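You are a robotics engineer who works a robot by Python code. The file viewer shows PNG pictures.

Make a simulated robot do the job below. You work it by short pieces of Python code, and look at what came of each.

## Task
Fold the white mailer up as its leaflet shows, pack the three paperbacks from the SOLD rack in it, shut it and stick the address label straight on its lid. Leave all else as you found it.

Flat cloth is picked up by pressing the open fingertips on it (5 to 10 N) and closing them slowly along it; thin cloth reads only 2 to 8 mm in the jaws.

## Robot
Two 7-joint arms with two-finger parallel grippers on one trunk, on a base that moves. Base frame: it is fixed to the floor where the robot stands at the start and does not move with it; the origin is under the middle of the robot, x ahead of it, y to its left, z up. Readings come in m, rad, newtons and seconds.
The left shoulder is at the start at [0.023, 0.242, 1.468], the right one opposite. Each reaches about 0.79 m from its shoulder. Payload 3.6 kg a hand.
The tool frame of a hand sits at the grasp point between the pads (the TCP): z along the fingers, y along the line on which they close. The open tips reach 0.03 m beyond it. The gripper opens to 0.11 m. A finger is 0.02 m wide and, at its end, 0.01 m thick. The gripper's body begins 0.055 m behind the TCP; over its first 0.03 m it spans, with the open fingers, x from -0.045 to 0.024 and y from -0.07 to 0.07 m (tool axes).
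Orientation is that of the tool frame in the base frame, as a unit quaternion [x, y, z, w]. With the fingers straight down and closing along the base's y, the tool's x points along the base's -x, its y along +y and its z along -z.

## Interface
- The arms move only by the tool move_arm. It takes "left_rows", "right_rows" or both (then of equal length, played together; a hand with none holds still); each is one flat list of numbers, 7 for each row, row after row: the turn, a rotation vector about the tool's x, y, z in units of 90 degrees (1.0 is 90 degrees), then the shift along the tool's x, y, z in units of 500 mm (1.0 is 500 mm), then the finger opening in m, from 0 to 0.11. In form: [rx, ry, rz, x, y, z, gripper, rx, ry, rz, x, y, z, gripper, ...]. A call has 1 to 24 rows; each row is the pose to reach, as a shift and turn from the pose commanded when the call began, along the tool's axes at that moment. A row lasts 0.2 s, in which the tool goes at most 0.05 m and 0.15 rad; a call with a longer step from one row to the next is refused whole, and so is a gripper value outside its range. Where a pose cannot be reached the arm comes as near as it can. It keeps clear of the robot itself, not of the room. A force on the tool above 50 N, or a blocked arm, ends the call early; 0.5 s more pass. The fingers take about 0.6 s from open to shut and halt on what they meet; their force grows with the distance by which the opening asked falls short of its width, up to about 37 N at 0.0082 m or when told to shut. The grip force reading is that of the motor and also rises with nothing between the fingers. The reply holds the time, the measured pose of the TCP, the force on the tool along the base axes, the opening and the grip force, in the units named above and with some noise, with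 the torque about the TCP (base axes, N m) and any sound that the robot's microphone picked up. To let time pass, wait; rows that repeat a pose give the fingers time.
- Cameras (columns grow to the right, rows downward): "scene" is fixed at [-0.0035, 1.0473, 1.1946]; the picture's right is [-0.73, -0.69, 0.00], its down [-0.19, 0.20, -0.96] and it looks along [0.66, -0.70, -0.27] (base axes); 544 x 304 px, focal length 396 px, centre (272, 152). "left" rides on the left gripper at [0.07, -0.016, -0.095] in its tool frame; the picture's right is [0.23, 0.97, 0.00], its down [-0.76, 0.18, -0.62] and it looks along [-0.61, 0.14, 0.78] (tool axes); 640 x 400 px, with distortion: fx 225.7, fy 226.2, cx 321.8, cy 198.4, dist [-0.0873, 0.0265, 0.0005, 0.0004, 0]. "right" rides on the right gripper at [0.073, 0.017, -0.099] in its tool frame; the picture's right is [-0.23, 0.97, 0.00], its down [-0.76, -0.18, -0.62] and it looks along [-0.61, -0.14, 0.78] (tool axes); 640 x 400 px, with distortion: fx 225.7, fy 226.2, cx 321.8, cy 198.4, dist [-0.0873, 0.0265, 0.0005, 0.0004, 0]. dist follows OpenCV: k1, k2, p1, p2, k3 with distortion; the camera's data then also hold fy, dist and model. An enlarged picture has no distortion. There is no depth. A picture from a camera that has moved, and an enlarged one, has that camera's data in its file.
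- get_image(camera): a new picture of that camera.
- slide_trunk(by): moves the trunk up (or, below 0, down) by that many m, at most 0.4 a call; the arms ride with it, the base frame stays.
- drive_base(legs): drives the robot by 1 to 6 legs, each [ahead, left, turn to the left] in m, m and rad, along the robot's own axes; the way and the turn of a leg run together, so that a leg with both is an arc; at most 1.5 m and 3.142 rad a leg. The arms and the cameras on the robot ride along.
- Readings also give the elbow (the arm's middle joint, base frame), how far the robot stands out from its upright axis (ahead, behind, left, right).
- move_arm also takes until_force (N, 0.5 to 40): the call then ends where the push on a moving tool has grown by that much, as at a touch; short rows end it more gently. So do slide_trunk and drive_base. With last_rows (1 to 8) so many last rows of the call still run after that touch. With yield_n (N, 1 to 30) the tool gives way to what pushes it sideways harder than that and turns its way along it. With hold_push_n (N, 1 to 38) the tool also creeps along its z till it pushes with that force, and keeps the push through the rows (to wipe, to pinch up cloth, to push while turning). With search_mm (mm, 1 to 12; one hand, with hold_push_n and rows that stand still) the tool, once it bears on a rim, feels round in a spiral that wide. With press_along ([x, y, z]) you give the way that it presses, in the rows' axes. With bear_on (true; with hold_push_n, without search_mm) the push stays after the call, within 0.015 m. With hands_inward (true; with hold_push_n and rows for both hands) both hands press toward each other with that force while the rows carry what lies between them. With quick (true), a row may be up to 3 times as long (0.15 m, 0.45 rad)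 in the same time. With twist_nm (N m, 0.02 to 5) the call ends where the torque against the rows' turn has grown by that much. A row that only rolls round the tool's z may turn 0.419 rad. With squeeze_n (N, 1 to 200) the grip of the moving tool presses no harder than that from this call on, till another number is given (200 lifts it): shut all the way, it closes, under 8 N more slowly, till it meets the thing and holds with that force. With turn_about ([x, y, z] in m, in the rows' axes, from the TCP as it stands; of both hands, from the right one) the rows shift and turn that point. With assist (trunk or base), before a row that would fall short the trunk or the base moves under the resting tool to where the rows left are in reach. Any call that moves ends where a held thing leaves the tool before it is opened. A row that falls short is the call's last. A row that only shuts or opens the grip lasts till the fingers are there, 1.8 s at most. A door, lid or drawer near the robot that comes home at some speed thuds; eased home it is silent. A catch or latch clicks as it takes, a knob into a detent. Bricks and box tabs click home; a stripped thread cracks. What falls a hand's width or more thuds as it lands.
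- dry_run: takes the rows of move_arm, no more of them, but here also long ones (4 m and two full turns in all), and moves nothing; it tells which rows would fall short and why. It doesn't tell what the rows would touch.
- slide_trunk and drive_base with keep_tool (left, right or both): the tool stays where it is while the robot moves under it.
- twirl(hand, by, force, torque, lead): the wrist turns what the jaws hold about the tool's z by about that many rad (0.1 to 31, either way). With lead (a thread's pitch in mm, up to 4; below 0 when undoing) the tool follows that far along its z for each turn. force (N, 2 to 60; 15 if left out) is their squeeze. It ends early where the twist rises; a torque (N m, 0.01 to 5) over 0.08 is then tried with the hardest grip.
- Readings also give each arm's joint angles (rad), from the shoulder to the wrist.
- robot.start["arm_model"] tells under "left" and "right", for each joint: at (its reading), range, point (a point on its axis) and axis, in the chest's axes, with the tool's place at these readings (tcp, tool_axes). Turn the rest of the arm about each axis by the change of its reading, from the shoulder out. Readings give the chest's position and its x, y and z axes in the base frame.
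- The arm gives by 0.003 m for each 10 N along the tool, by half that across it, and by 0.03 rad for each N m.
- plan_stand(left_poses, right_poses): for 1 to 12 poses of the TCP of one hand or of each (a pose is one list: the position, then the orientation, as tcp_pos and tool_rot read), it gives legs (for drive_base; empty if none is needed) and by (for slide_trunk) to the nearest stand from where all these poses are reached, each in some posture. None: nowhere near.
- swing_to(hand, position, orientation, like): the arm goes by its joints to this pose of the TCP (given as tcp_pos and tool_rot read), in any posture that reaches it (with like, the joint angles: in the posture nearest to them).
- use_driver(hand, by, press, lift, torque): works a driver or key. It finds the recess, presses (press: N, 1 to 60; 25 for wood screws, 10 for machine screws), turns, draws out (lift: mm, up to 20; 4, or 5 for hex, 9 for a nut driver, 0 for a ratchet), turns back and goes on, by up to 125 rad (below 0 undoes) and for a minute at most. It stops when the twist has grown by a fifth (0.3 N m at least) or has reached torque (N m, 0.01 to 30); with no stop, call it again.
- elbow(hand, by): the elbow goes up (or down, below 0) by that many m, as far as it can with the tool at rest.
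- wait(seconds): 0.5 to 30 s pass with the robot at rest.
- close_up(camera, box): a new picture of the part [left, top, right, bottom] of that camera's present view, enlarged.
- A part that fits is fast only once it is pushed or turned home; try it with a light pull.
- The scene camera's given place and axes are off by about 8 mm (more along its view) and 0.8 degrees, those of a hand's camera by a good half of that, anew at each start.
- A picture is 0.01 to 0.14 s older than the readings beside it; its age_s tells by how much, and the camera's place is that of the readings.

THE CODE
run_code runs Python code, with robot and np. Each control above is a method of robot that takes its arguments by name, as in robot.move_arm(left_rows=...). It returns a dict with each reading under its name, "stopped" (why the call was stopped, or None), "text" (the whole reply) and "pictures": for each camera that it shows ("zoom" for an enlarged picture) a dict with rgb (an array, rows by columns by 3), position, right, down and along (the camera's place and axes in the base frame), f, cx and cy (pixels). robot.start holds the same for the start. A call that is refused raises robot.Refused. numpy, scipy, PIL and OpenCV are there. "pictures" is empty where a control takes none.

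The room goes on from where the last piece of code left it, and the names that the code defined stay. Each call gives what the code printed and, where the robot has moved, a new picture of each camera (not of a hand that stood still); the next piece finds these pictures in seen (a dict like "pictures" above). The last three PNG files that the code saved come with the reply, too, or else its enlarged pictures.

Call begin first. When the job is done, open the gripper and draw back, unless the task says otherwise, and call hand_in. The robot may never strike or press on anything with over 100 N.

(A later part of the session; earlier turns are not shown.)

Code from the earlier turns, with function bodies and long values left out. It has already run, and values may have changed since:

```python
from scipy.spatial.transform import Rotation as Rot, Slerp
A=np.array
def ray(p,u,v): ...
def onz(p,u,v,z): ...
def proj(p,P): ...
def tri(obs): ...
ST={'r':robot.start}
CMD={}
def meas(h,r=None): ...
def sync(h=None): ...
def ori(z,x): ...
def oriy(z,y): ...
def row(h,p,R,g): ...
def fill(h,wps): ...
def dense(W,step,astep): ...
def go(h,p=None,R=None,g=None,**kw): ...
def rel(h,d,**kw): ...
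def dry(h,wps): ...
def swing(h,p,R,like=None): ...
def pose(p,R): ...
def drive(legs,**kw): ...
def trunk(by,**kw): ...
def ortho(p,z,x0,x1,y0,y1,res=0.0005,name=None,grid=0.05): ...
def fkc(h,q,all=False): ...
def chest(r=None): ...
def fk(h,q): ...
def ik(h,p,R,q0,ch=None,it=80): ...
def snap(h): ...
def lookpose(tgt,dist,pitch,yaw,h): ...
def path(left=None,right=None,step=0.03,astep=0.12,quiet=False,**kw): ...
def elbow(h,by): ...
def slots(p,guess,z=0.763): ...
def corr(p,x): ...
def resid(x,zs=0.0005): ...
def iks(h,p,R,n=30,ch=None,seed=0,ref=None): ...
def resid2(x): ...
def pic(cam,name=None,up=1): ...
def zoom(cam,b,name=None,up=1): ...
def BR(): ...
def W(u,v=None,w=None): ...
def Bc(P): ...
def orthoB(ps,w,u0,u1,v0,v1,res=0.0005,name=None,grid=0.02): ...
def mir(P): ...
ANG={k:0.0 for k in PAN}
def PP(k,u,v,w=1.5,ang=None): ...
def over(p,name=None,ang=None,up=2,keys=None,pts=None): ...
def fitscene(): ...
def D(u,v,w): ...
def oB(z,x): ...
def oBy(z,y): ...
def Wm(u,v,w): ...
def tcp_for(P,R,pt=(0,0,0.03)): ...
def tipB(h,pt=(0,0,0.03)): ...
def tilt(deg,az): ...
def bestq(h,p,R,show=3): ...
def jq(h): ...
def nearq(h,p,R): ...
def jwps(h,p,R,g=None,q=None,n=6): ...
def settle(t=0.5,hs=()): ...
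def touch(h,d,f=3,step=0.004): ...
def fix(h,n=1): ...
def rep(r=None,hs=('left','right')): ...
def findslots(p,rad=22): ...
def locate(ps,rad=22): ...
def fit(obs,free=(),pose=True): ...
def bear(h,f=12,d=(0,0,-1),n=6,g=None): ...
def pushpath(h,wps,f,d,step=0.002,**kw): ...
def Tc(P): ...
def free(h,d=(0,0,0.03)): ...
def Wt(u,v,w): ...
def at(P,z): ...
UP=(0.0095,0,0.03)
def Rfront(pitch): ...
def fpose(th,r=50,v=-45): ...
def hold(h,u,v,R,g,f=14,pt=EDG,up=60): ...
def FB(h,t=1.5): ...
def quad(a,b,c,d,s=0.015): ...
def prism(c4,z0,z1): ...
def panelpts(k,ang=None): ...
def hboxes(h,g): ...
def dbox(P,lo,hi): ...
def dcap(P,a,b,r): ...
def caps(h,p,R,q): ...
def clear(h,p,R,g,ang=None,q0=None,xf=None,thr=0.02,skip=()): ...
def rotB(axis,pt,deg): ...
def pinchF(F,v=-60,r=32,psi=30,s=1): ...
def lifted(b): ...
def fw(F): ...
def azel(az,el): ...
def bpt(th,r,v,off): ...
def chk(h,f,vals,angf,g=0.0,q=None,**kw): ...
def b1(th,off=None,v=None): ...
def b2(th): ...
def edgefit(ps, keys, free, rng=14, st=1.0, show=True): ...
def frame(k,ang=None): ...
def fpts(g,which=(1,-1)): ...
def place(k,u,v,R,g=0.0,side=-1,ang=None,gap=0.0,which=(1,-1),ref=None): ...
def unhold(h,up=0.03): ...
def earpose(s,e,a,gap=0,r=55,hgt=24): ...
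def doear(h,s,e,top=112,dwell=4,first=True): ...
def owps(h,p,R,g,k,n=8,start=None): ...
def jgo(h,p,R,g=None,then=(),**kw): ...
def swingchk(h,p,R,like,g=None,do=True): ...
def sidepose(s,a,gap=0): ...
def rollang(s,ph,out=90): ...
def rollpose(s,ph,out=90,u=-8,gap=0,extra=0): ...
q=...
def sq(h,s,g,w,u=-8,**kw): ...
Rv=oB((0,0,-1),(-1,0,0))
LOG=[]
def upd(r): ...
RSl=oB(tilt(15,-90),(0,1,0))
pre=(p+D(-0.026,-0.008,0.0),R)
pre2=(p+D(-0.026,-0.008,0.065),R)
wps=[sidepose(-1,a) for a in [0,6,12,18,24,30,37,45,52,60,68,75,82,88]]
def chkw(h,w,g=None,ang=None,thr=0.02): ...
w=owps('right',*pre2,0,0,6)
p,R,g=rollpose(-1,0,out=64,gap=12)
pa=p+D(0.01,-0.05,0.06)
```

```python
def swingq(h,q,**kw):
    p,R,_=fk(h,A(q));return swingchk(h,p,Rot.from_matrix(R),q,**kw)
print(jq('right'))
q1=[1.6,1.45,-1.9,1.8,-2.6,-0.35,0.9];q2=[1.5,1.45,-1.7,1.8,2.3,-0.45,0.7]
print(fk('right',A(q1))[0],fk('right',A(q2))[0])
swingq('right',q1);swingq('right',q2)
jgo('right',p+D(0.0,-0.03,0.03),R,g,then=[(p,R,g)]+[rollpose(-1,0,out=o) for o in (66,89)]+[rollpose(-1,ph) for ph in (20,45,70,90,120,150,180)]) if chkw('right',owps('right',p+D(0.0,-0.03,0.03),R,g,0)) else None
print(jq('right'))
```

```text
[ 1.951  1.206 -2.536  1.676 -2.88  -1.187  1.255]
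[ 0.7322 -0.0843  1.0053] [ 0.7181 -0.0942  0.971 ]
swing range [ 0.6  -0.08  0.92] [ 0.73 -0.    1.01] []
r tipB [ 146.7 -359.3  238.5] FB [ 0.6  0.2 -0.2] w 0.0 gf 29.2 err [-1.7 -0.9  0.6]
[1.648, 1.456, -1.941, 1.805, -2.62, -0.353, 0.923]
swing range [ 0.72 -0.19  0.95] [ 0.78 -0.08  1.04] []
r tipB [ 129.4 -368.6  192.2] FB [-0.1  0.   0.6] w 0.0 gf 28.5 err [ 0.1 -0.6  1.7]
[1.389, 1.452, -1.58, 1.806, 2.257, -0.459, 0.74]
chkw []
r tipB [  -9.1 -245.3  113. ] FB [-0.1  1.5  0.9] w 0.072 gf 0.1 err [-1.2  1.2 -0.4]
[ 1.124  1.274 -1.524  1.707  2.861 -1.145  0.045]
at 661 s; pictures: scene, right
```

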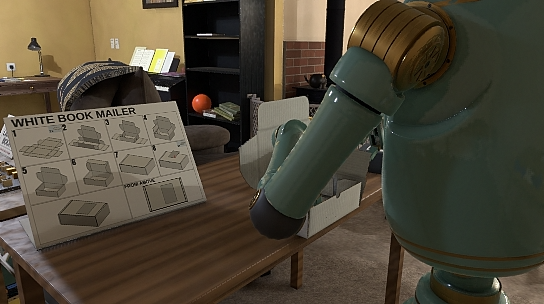

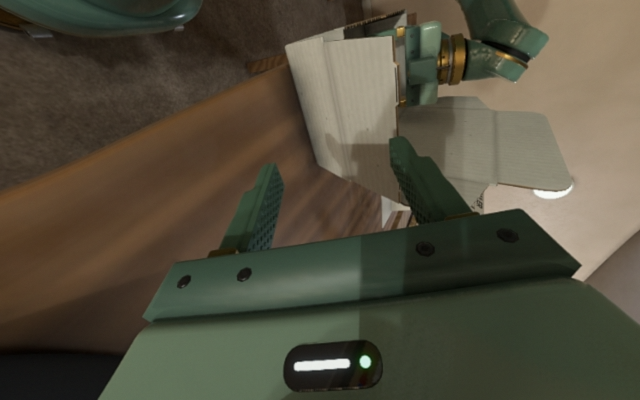

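```python
elbow('right',-0.05)
go('right',p,R,g,quiet=True)
path(right=[rollpose(-1,0,out=o) for o in (66,74,82,89)],step=0.01)
def runseg(h,wps,lim=10,**kw):
    for k in range(3):
        r=path(**{h:wps},quiet=True,**kw)
        if r['stopped'] and 'held thing left' in r['stopped']: wps=wps[-1:];continue
        break
    settle(0.8,[h])
    return (not r['bad']) and np.linalg.norm(ST['r'][h+'_force'])<lim
for seg in [(10,20,30,45),(55,65,75,90),(100,110,120),(128,135),(143,),(150,),(157,),(163,)]:
    if not runseg('right',[rollpose(-1,ph) for ph in seg],step=0.006,astep=0.05): print('abort',seg);break
    if seg[-1]==90: over(pic('right'),'z0.png',ang=rollang(-1,90))
over(pic('right'),'z1.png',ang=rollang(-1,seg[-1]))
```

```text
r tipB [  -8.5 -247.2  113.5] FB [ 0.4 -0.2  0.8] w 0.072 gf 0.2 err [-0.4 -0.7  0.1]
[0.3433, -0.2382, 1.0733] [0.564, 1.194, -0.801, 1.707, 2.653, -1.321, 0.293]
r tipB [  -8.  -144.5  105.5] FB [ 0.3 -0.1 -0.4] w 0.072 gf 0.1 err [-0.1  2.  -0.7]
r tipB [  -7.9 -101.8   90.7] FB [-0.  -2.   0.1] w 0.0781 gf 0.0 err [ 0.2 -0.6  1.1]
r tipB [ -8.2 -93.   60.2] FB [0.9 1.  1.5] w 0.0755 gf 1.1 err [-0.3 -0.6  1. ]
r tipB [ -9.1 -98.   48. ] FB [0.2 0.2 2.1] w 0.0548 gf 0.2 err [-1.  -1.4 -0.1]
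r tipB [ -8.7 -99.2  40.7] FB [0.5 0.1 1.4] w 0.0464 gf 0.8 err [-0.8  0.9 -0.2]
r tipB [  -9.  -103.1   36.3] FB [0.8 1.9 0.9] w 0.0429 gf 0.9 err [-1.  -0.6 -0.1]
r tipB [  -8.3 -105.    33.5] FB [1.1 1.9 0.4] w 0.0379 gf 0.7 err [-0.4  0.   0.6]
r tipB [  -8.5 -108.    29.5] FB [-0.8  1.9  1.7] w 0.0318 gf 1.5 err [-0.6 -0.4  0.2]
r tipB [  -8.4 -109.7   26.5] FB [0.6 1.8 2.4] w 0.0275 gf 0.6 err [-0.5  0.3 -0.3]
at 683 s; pictures: scene, right, z0.png, z1.png
```

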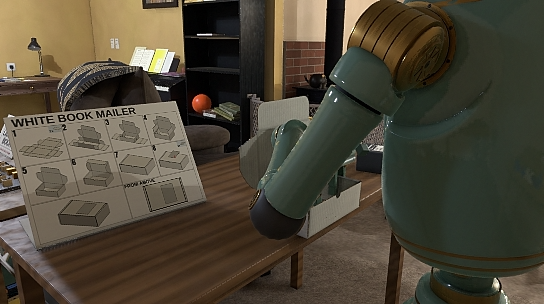

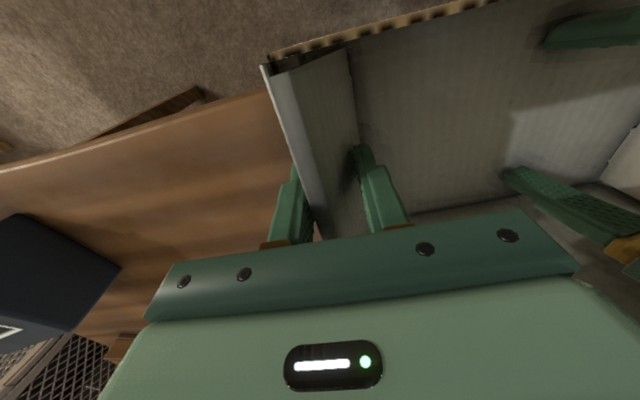

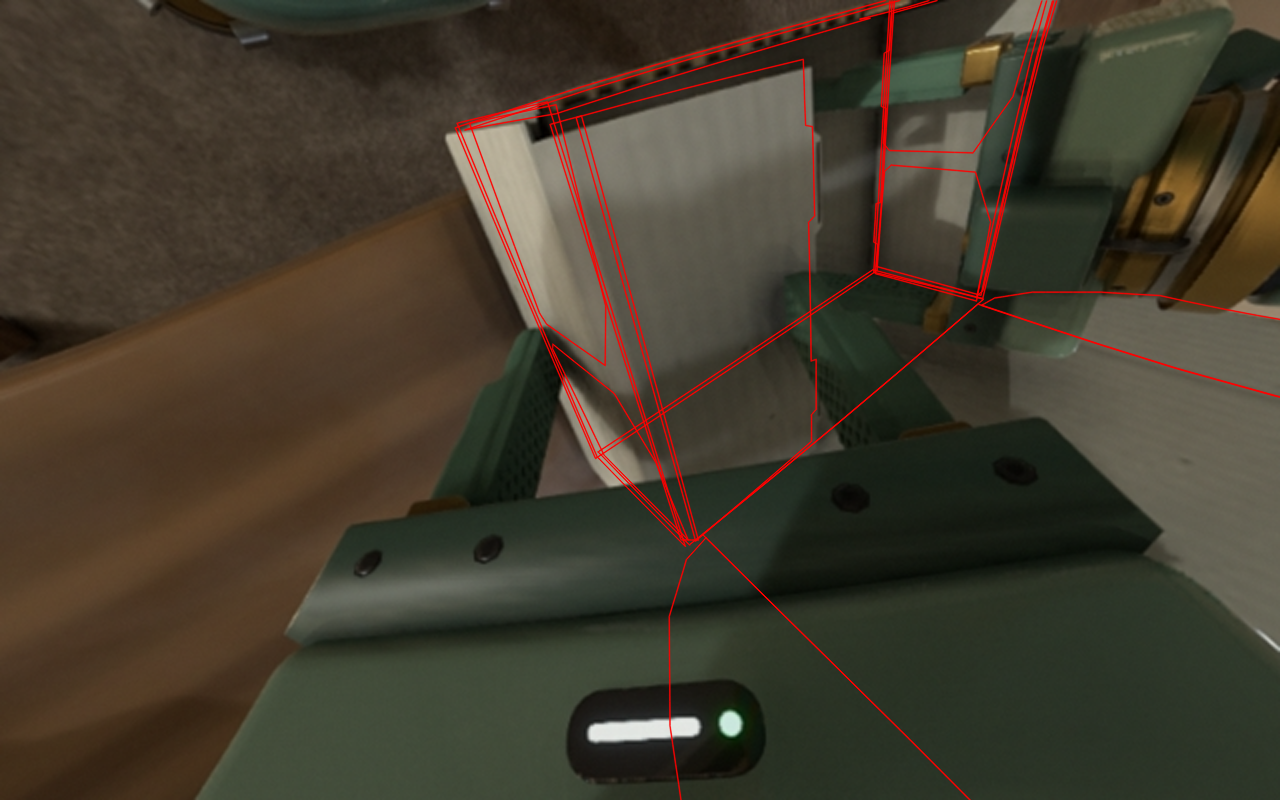

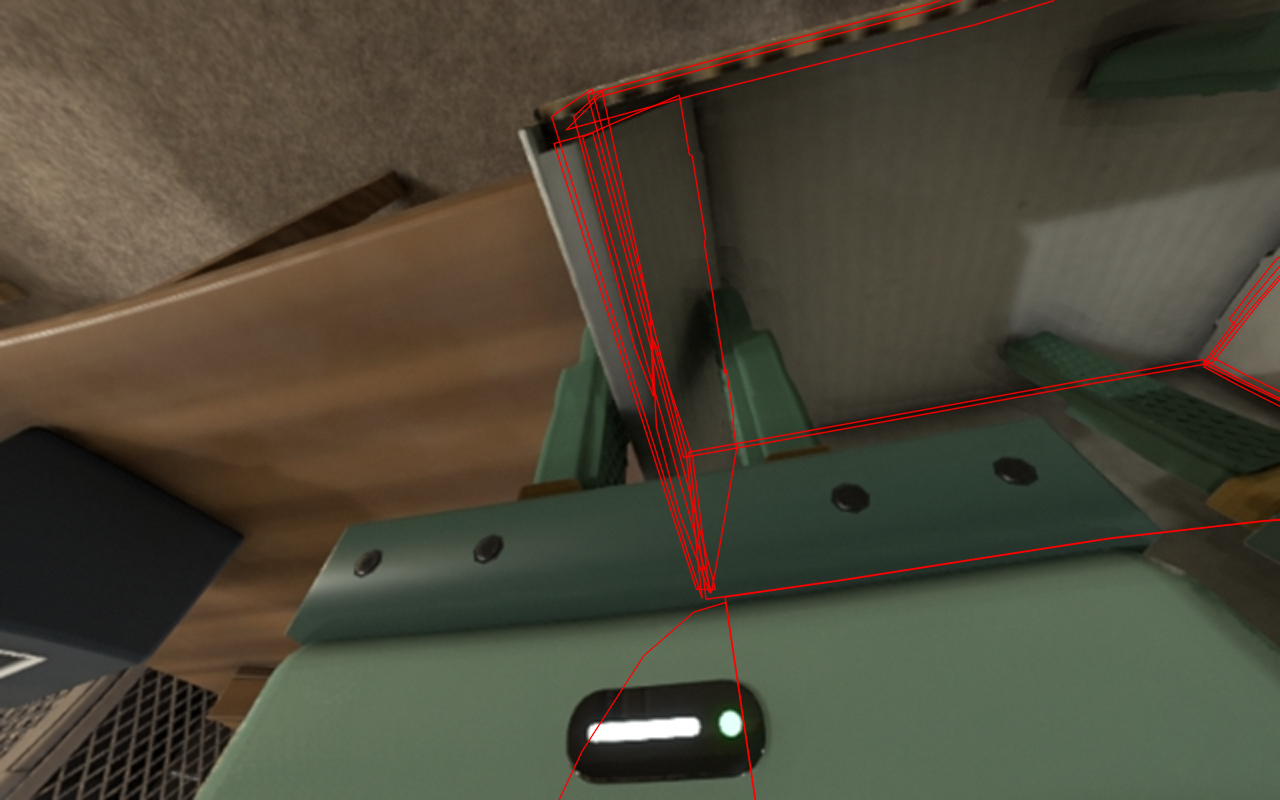

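```python
for g,v,w in [(0.0225,112.3,27),(0.018,114,28),(0.014,115.5,29.5),(0.0105,117,30.5),(0.0068,118,30.5)]:
    r=go('right',tcp_for(Wm(-8,-v,w),Rv),Rv,g,step=0.002,quiet=True);settle(0.8,['right'])
    if np.linalg.norm(ST['r']['right_force'])>14 or ST['r']['right_gripper_force']>30: print('abort',g);break
if ST['r']['right_grip_width']>0.0105: go('right',g=0.0035);settle(0.8,['right'])
settle(4,['right'])
if ST['r']['right_grip_width']<0.0108:
    go('right',g=0.04,quiet=True);settle(1.5,['right'])
zoom('right',[230,20,380,140],'z0.png',2)
```

```text
r tipB [  -9.2 -112.4   27.1] FB [-0.9  2.7 -0.9] w 0.0244 gf 7.2 err [-1.1 -0.4  0.1]
r tipB [  -7.7 -112.6   27.4] FB [-0.1  4.7 -1.1] w 0.0216 gf 16.3 err [ 0.2  0.9 -0.6]
r tipB [  -8.2 -114.2   27.8] FB [-2.   1.8  0.3] w 0.0184 gf 18.9 err [-0.3  0.8 -1.7]
r tipB [  -7.9 -115.2   29.6] FB [ 0.4  0.7 -1.9] w 0.0141 gf 19.2 err [ 0.   1.5 -0.9]
r tipB [  -7.1 -118.5   30. ] FB [-1.8 -2.3 -0.2] w 0.0095 gf 12.9 err [ 0.9 -0.6 -0.5]
r tipB [  -7.  -118.4   30. ] FB [-1.  -1.9  0.7] w 0.0094 gf 13.1 err [ 1.  -0.5 -0.5]
r tipB [  -8.1 -117.6   30.5] FB [-0.  -0.2 -1. ] w 0.0403 gf 0.8 err [-0.2  0.2  0. ]
at 696 s; pictures: scene, right, z0.png
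```

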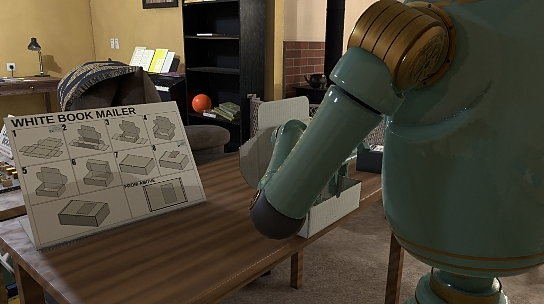

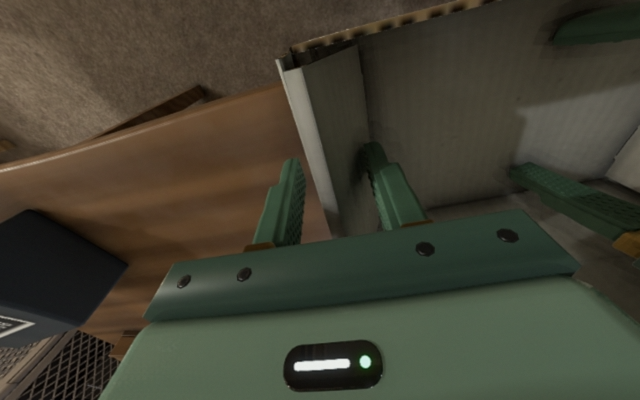

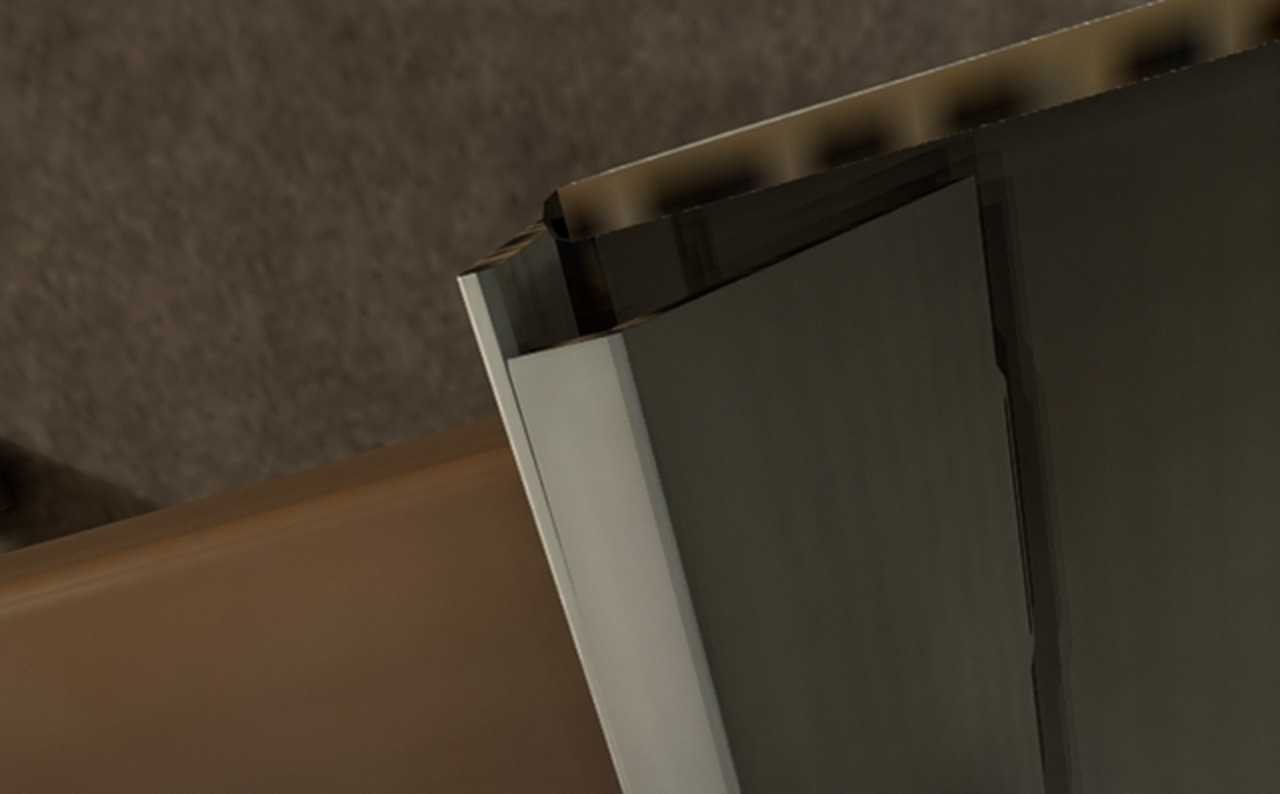

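```python
for g,v,w in [(0.029,109.5,27),(0.0225,112.3,27),(0.018,114,27.5),(0.014,115.5,28),(0.0105,117,28.5),(0.0068,118.3,28.5),(0.0035,118.5,28.5)]:
    r=go('right',tcp_for(Wm(-8,-v,w),Rv),Rv,g,step=0.002,quiet=True);settle(0.6,['right'])
    if np.linalg.norm(ST['r']['right_force'])>14 or ST['r']['right_gripper_force']>32: print('abort',g);break
zoom('right',[230,20,380,140],'z0.png',2)
rel('right',[0,0,-0.003],step=0.001);settle(1,['right'])
zoom('right',[230,20,380,140],'z1.png',2)
```

```text
r tipB [  -8.1 -109.2   26.8] FB [-0.2 -1.  -0.2] w 0.0288 gf 0.6 err [-0.1  0.3 -0.2]
r tipB [  -7.7 -112.3   27.6] FB [-0.3 -0.4  0.1] w 0.0224 gf 1.0 err [0.2 0.  0.6]
r tipB [  -7.  -113.7   26.8] FB [-0.2 -1.3 -0.5] w 0.0187 gf 5.0 err [ 0.8  0.2 -0.7]
r tipB [  -7.7 -116.2   28.3] FB [ 2.3 -0.7 -0.6] w 0.0147 gf 3.4 err [ 0.2 -0.8  0.3]
r tipB [  -8.7 -117.4   27.4] FB [-0.1 -1.5  0.7] w 0.0132 gf 11.3 err [-0.8 -0.5 -1.1]
r tipB [  -7.6 -118.    27.7] FB [ 1.4  0.  -0.3] w 0.0093 gf 14.3 err [ 0.2  0.2 -0.8]
r tipB [  -7.6 -118.    27.7] FB [ 2.6  0.1 -0.4] w 0.0094 gf 21.3 err [ 0.2  0.4 -0.8]
r tipB [  -7.6 -118.    27.7] FB [ 0.5 -0.   6.1] w 0.0094 gf 20.7 err [0.2 0.4 2.2]
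r tipB [  -7.7 -118.5   27.7] FB [-1.1 -1.5  7. ] w 0.0087 gf 19.2 err [0.2 0.1 2.2]
at 709 s; pictures: scene, right, z0.png, z1.png
```

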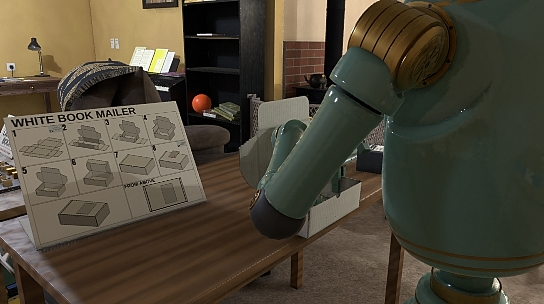

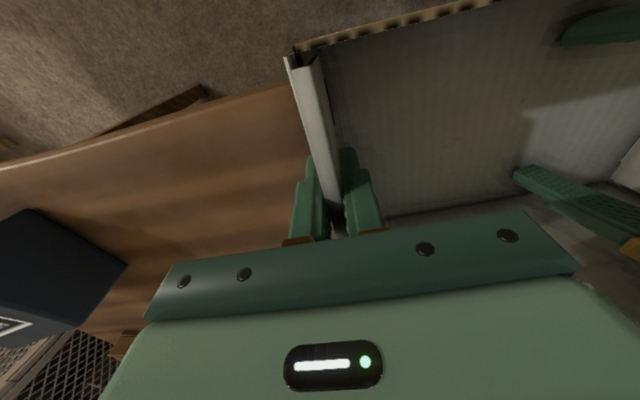

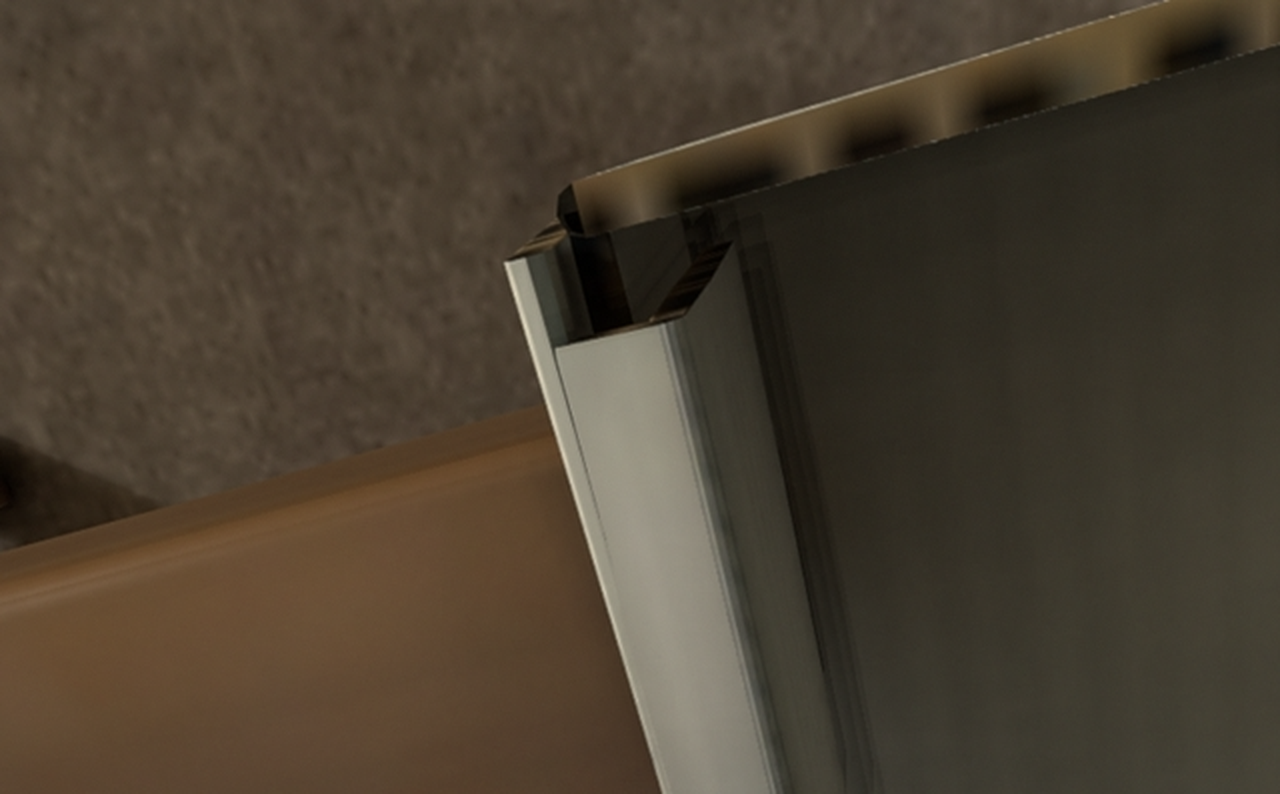

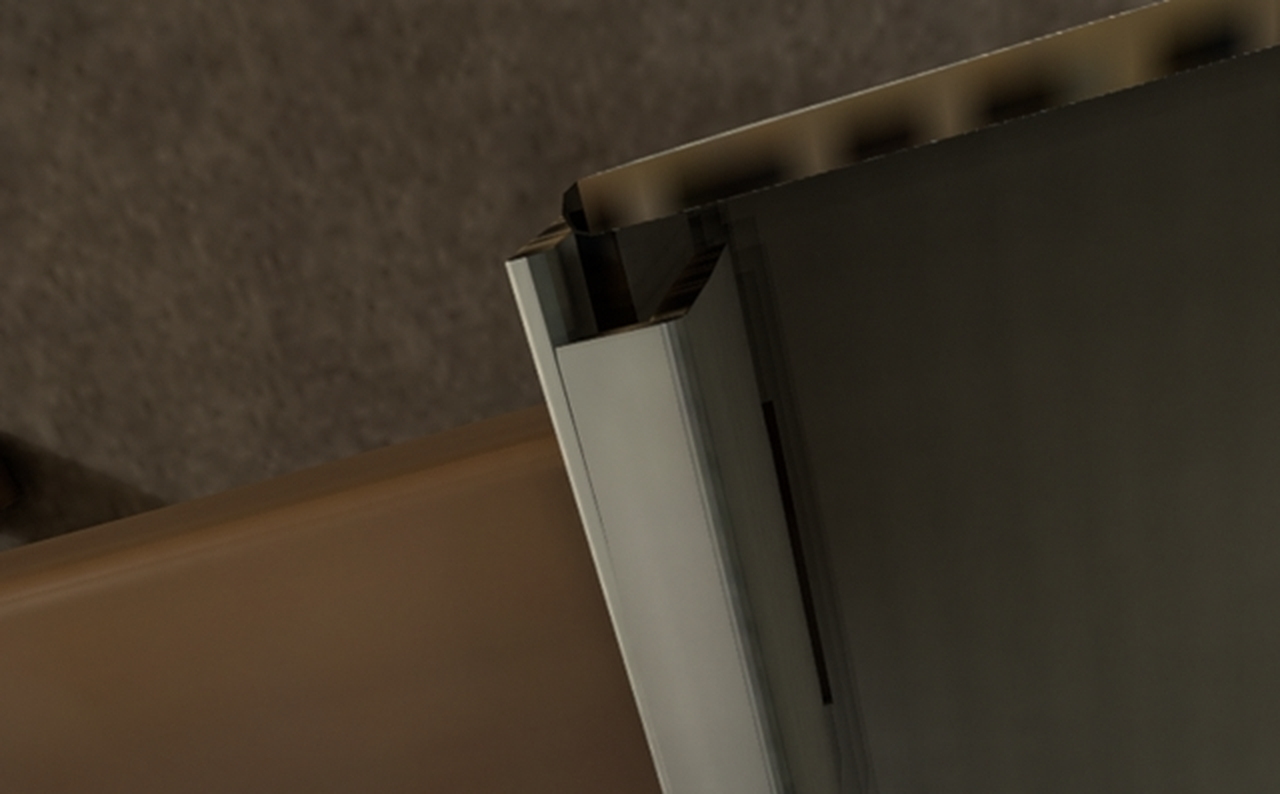

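```python
rel('right',[0,0,0.001],quiet=True)
for f in [8,3]:
    go('right',squeeze_n=f,quiet=True);settle(1.5,['right'])
go('right',g=0.014,quiet=True);settle(1,['right'])
zoom('right',[230,20,380,140],'z0.png',2)
go('right',g=0.04,quiet=True,squeeze_n=200);settle(1.5,['right'])
zoom('right',[230,20,380,140],'z1.png',2);print(LOG)
```

```text
r tipB [  -7.6 -118.4   27.4] FB [-0.6 -2.5  4. ] w 0.009 gf 9.2 err [0.2 0.3 0.9]
r tipB [  -8.7 -119.    26.7] FB [-0.6 -3.   2.9] w 0.0094 gf 4.3 err [-0.7 -0.6  0.2]
r tipB [  -7.6 -118.5   27.1] FB [0.3 0.2 0.4] w 0.014 gf 0.0 err [0.4 0.1 0.6]
r tipB [  -8.6 -119.    26.8] FB [-1.  -0.1  0.7] w 0.0403 gf 0.2 err [-0.7 -0.5  0.3]
[(606.8, 'heard: click, click')]
at 718 s; pictures: scene, right, z0.png, z1.png
```

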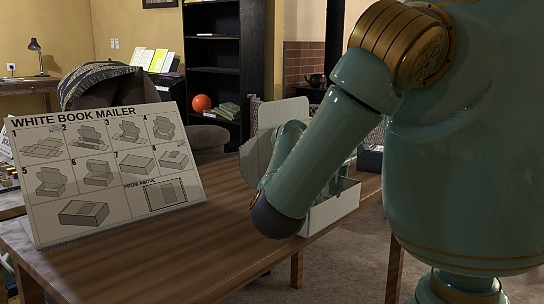

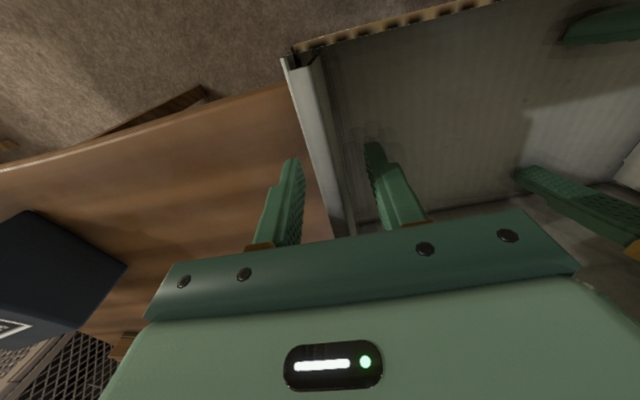

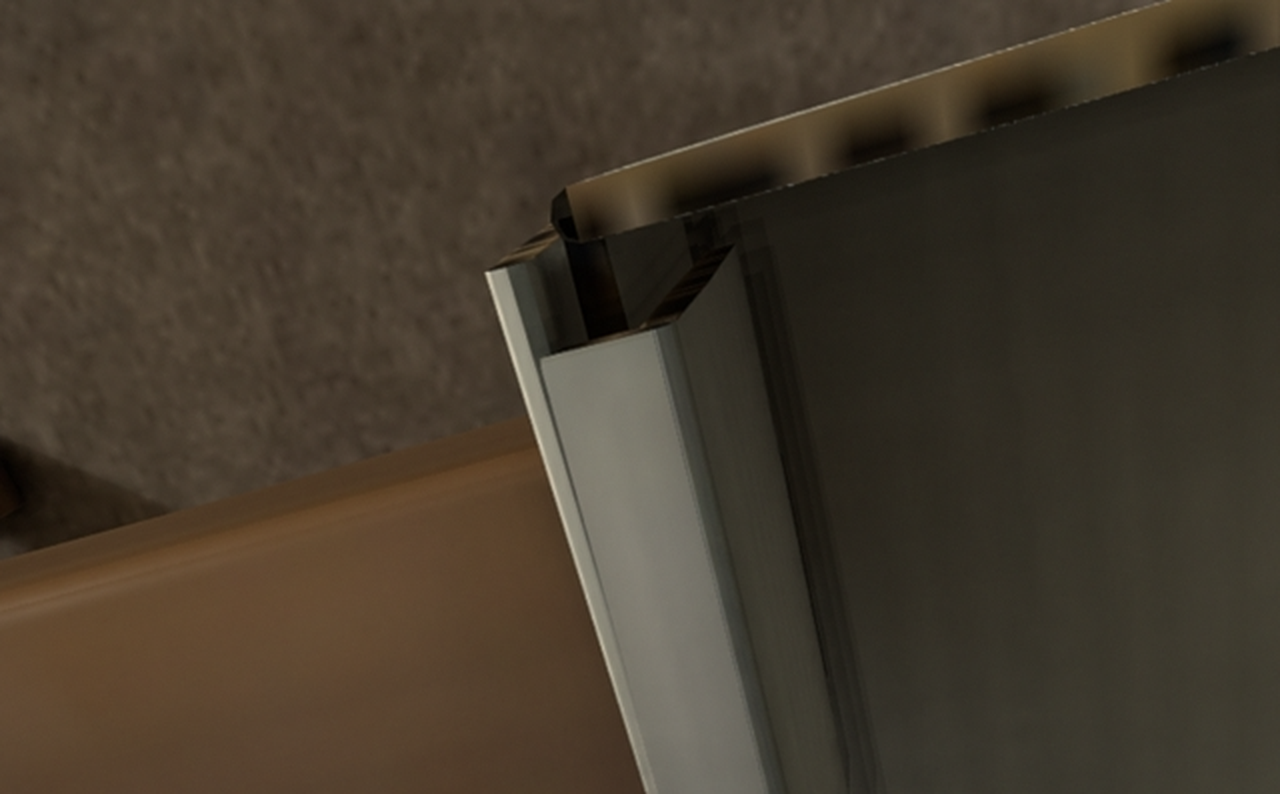

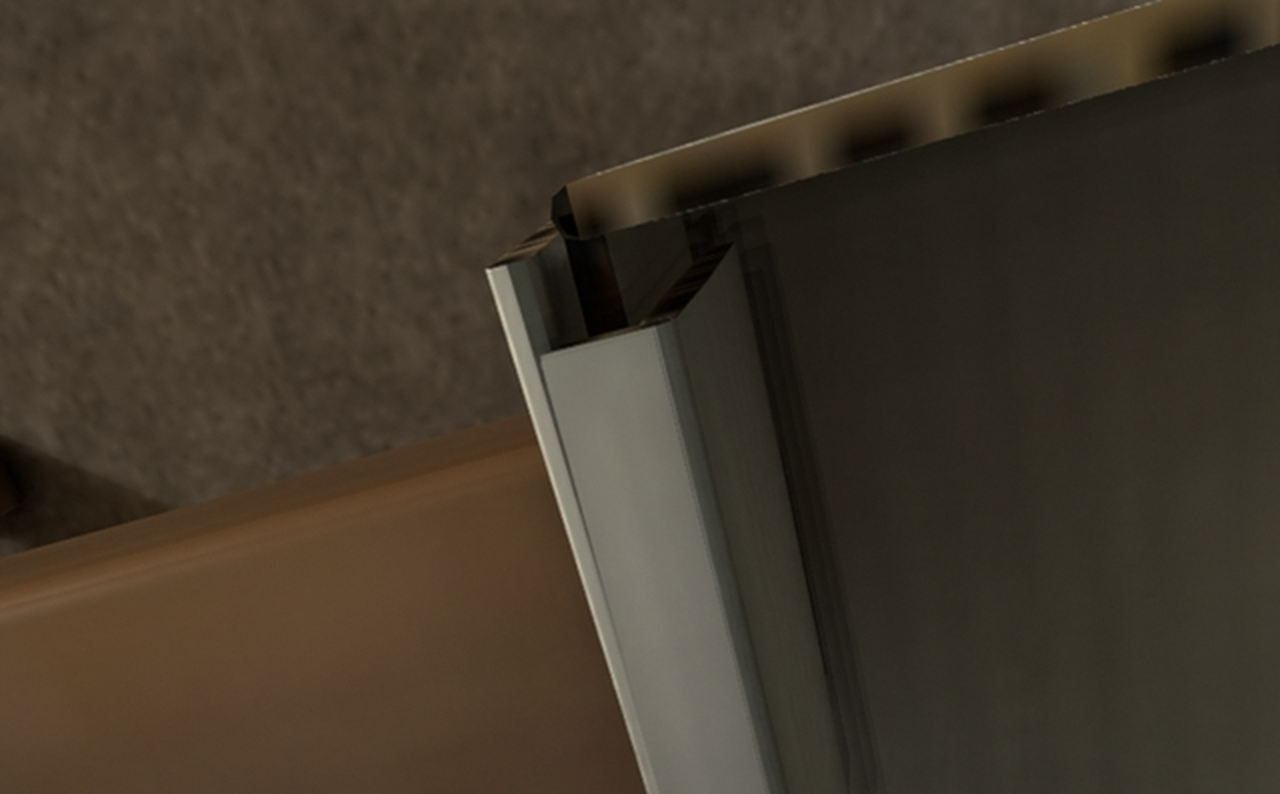

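```python
ANG.update(sR=90,tR=90,iR=90,eFR=90,eBR=90)
free('right',(0,0,0.06))
go('right',tcp_for(Wm(-8,-108,90),Rv),g=0.0,quiet=True);settle(0.6)
go('right',tcp_for(Wm(-8,-108,82),Rv),quiet=True)
touch('right',[0,0,-0.012],3,0.002)
p0=CMD['right'][0].copy();pushpath('right',[(p0,)]*10,10,[0,0,-1]);settle(0.5,['right'])
free('right',(0,0,0.05));print(LOG)
unhold('left',0.025);go('left',CMD['left'][0]+D(0,0,0.12),quiet=True)
jgo('left',Wm(-40,260,200),RSl,0.11,quiet=True)
Rl=oB(tilt(0,0),(-1,0,0))
go('right',Wm(-5,-20,130),Rl,0.11,quiet=True);settle()
pr=pic('right');over(pr,'z0.png')
for nm,v in (('z1.png',-112),('z2.png',112)):
    uv=proj(pr,[Wm(-75,v,3),Wm(75,v,3)]);c=uv.mean(0);zoom('right',[max(0,c[0]-100),max(0,c[1]-65),c[0]+100,c[1]+65],nm,2)
```

```text
SOUND heard: click, click
r tipB [  -7.3 -109.4   77.4] FB [ 0.9 -0.2  1.5] w 0.0 gf 25.8 err [0. 0. 0.]
  >> ['heard: click, click']
r tipB [  -8.5 -108.1   74.7] FB [-1.2  0.3  9.4] w 0.0 gf 26.1 err [0. 0. 0.]
r tipB [  -8.5 -108.2   74.7] FB [-0.5 -0.1  9.1] w 0.0 gf 27.3 err [ 0.  -0.1  0. ]
[(606.8, 'heard: click, click'), (722.6, 'heard: click, click')]
l tipB [-2.4 33.7  5.4] FB [0.7 2.5 4.4] w 0.0846 gf 0.0 err [0. 0. 0.]
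at 735 s; pictures: scene, right, left, z0.png, z1.png, z2.png
```

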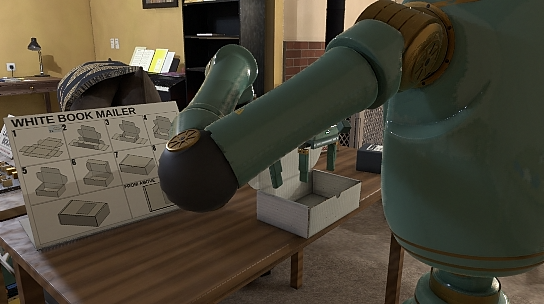

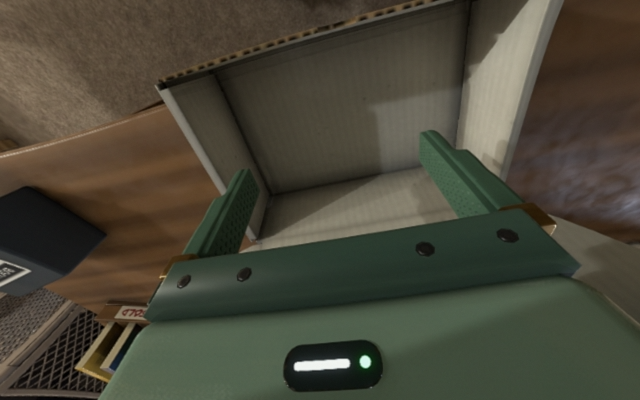

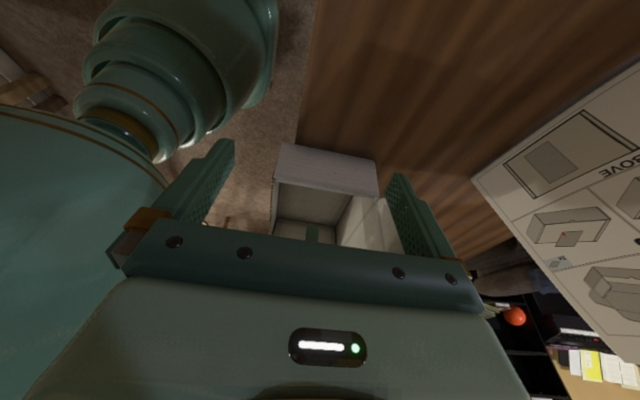

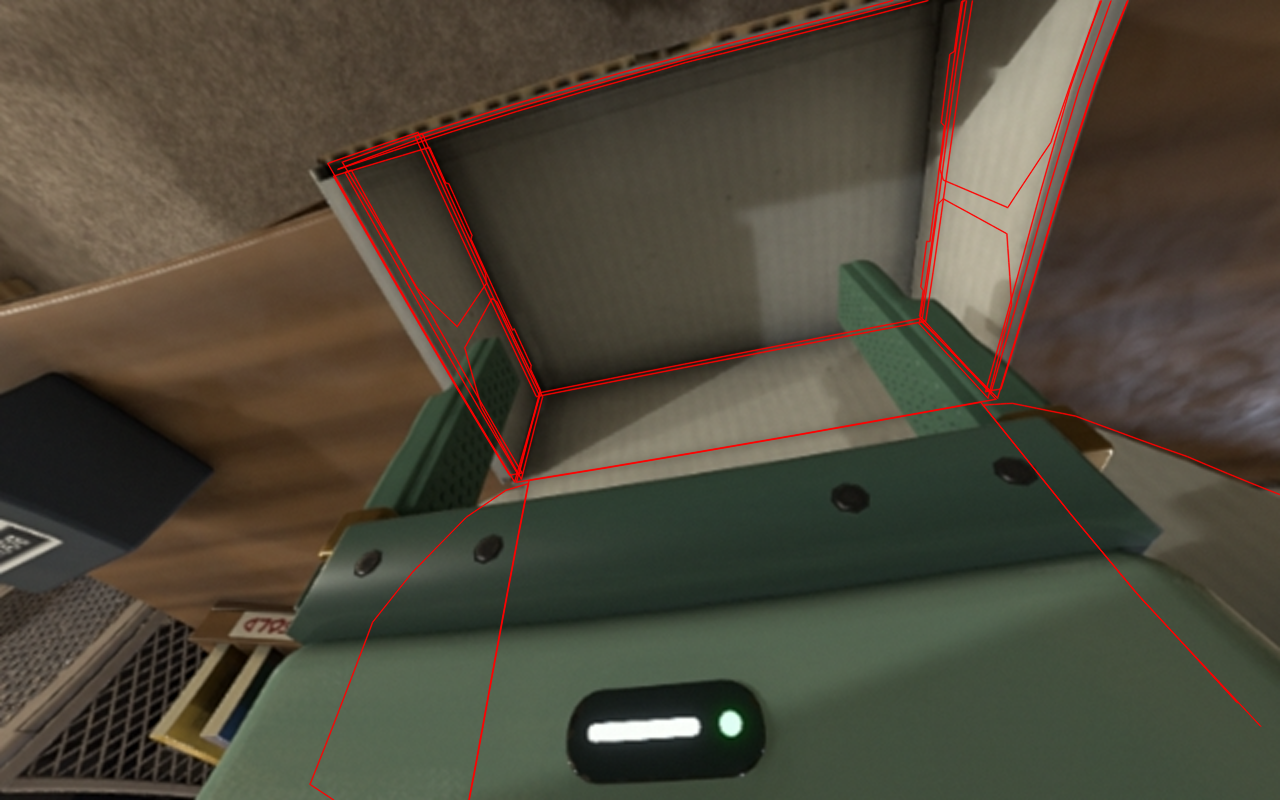

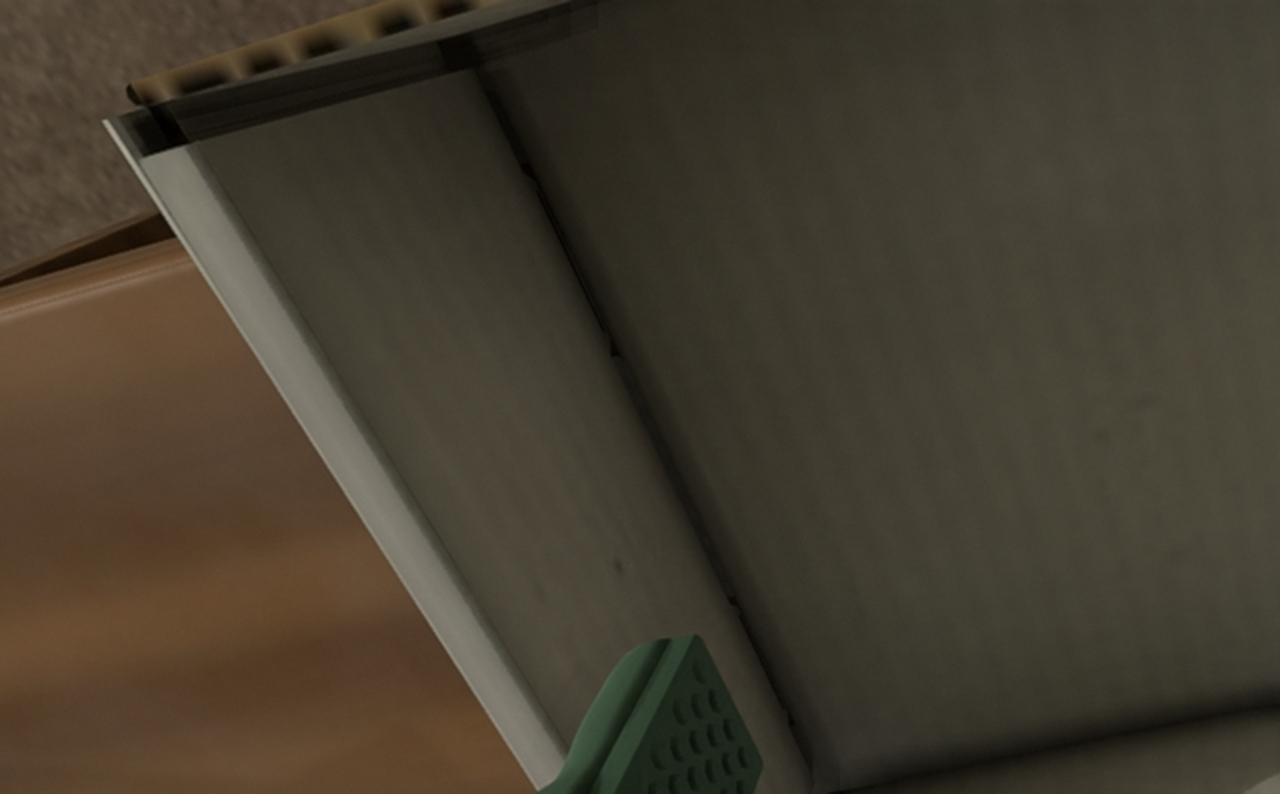

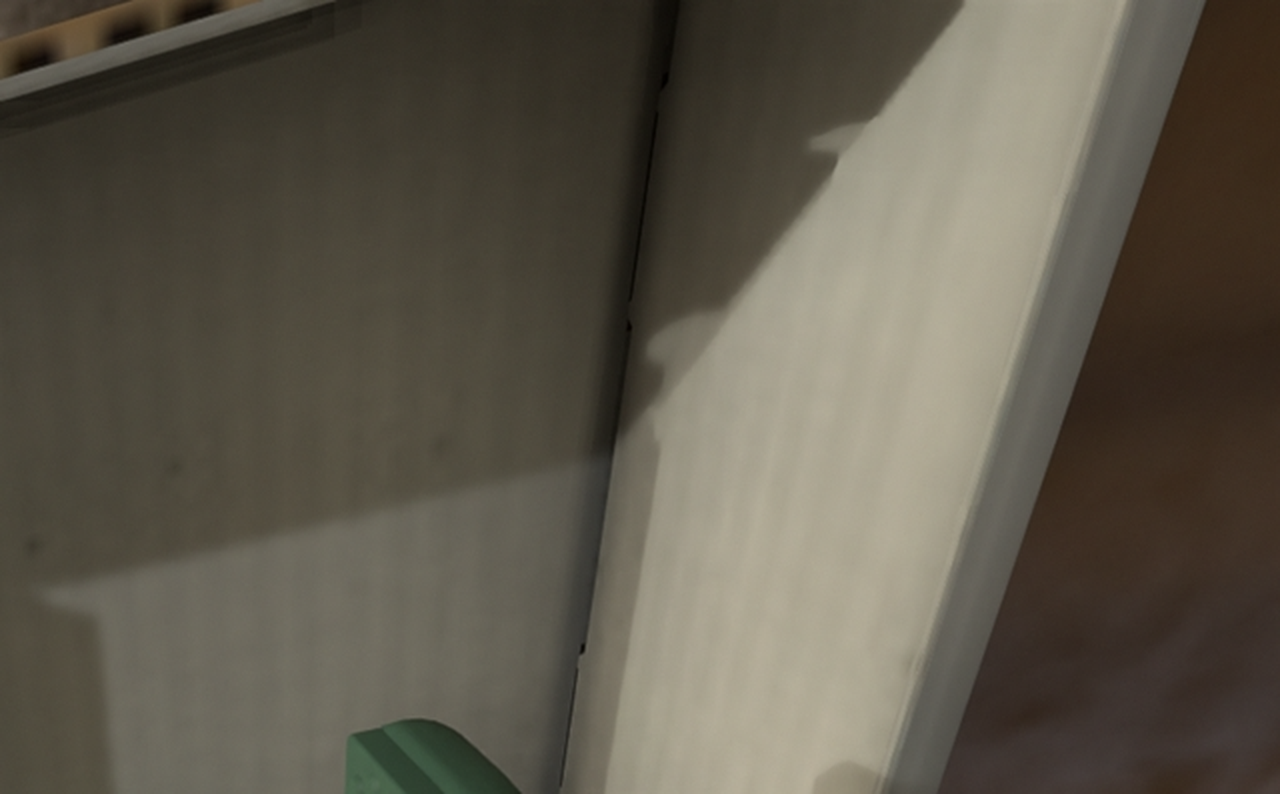

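```python
go('right',Wm(-20,-200,170),quiet=True)
jgo('left',tcp_for(Wm(-8,109,120),Rv),Rv,0.0,quiet=True)
go('left',tcp_for(Wm(-8,109,82),Rv),quiet=True);touch('left',[0,0,-0.012],3,0.002)
p0=CMD['left'][0].copy();pushpath('left',[(p0,)]*10,10,[0,0,-1]);free('left',(0,0,0.05))
go('left',Wm(-40,260,190),quiet=True)
RB=ori([0.75,-0.1,-0.65],[1,0,0])
jgo('right',[0.80,-0.17,1.0],RB,0.11);settle()
B1=zoom('right',[200,0,480,175],'z0.png',2)
jgo('right',[0.82,-0.05,0.96],ori([0.65,-0.55,-0.5],[0,0,1]),0.11);settle()
B2=zoom('right',[180,0,500,200],'z1.png',2)
B3=zoom('scene',[275,105,350,160],'z2.png',2)
```

```text
l tipB [ -6.9 108.4  76.9] FB [-0.9 -0.5  2. ] w 0.0 gf 25.3 err [0. 0. 0.]
l tipB [ -7.9 109.   74.2] FB [-0.1 -0.2  9.1] w 0.0 gf 25.7 err [0. 0. 0.]
r tipB [ 211.2 -466.9  217. ] FB [ 0.1  0.5 -0.2] w 0.1102 gf 0.0 err [ 1.3  0.9 -3.3]
Traceback (most recent call last):
  File "code89", line 9, in <module>
    jgo('right',[0.82,-0.05,0.96],ori([0.65,-0.55,-0.5],[0,0,1]),0.11);settle()
    ~~~^^^^^^^^^^^^^^^^^^^^^^^^^^^^^^^^^^^^^^^^^^^^^^^^^^^^^^^^^^^^^^^
  File "code65", line 16, in jgo
    raise Exception(str(msg))
Exception: ['right hand would fall short: row 6, 7, 8 (row 6: joint 2, 3 at its end (1 is at the shoulder); short by 0.005 m and 0.017 rad; another posture of the arm reaches the last pose; with assist the robot looks for a place from which the rows are in reach)', 'right hand would fall short: row 5, 6, 7, 8 (row 5: joint 2, 7 at its end (1 is at the shoulder); short by 0.008 m and 2.251 rad; another posture of the arm reaches the last pose; with assist the robot looks for a place from which the rows are in reach)']
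at 754 s; pictures: scene, right, left, z0.png
```

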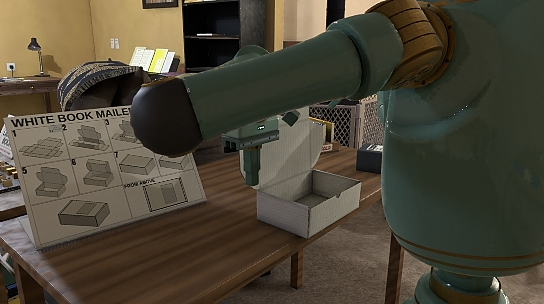

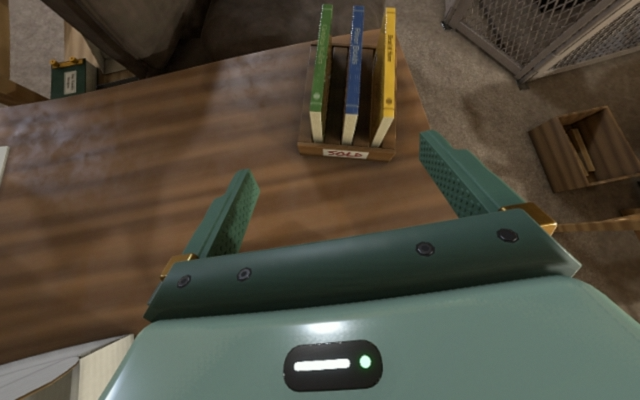

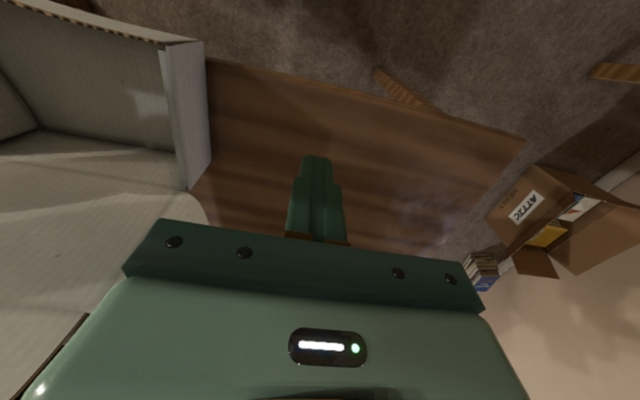

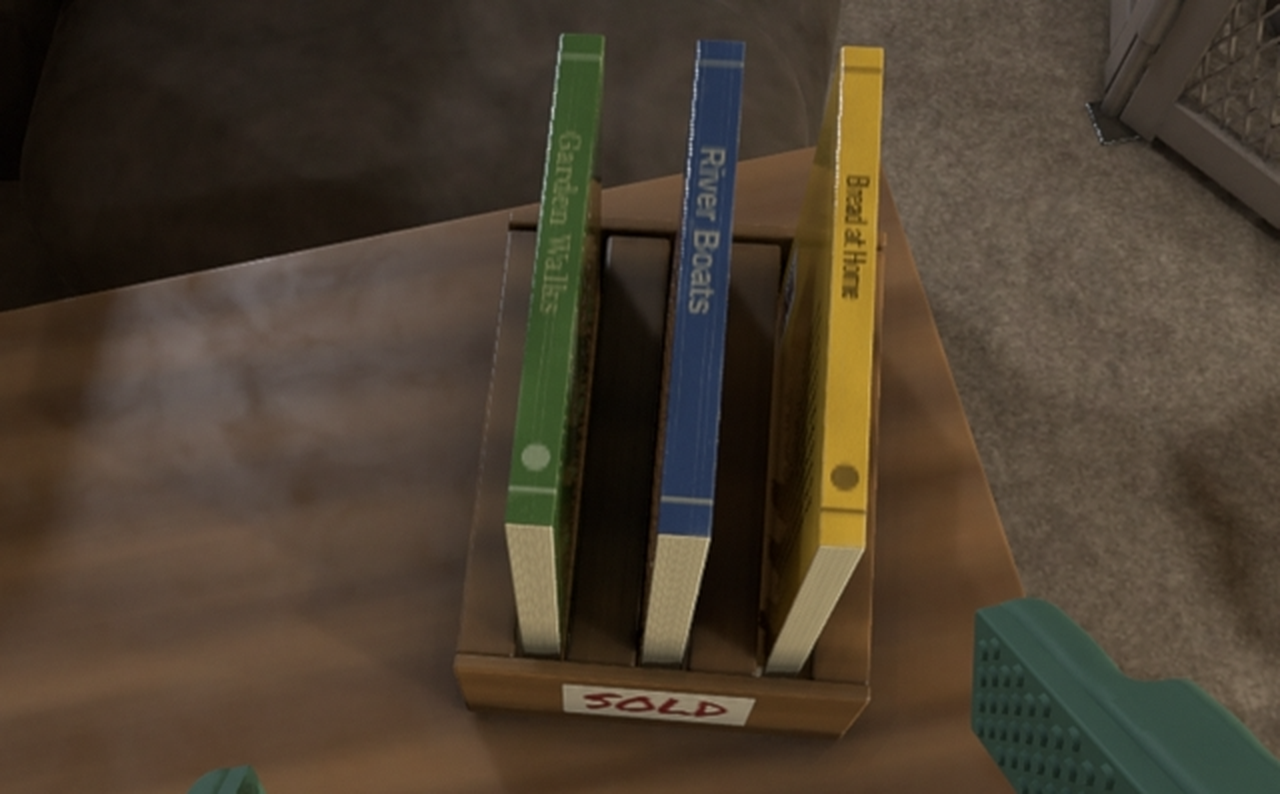

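```python
print(jq('right'))
go('right',[0.82,-0.02,0.99],ori([0.72,-0.3,-0.62],[0.6,-0.25,0.7]),0.11);settle()
pr=pic('right');uv=proj(pr,[[1.0,-0.24,0.83]])[0];print(uv)
B2=zoom('right',[uv[0]-130,max(0,uv[1]-85),uv[0]+130,uv[1]+85],'z1.png',2)
B3=zoom('scene',[275,105,350,160],'z2.png',2)
```

```text
[ 0.824  0.035  0.616  1.703  0.637 -1.854  3.014]
r tipB [ 233.2 -358.4  211.8] FB [ 0.7 -0.1 -0.2] w 0.1102 gf 0.0 err [0. 0. 0.]
  >> ['right hand out of reach, approached as far as the arm can: row 5 (row 5: joint 2, 3 at its end (1 is at the shoulder); short by 0.011 m and 0.017 rad)']
[400.3157  54.2736]
at 758 s; pictures: scene, right, z1.png, z2.png
```

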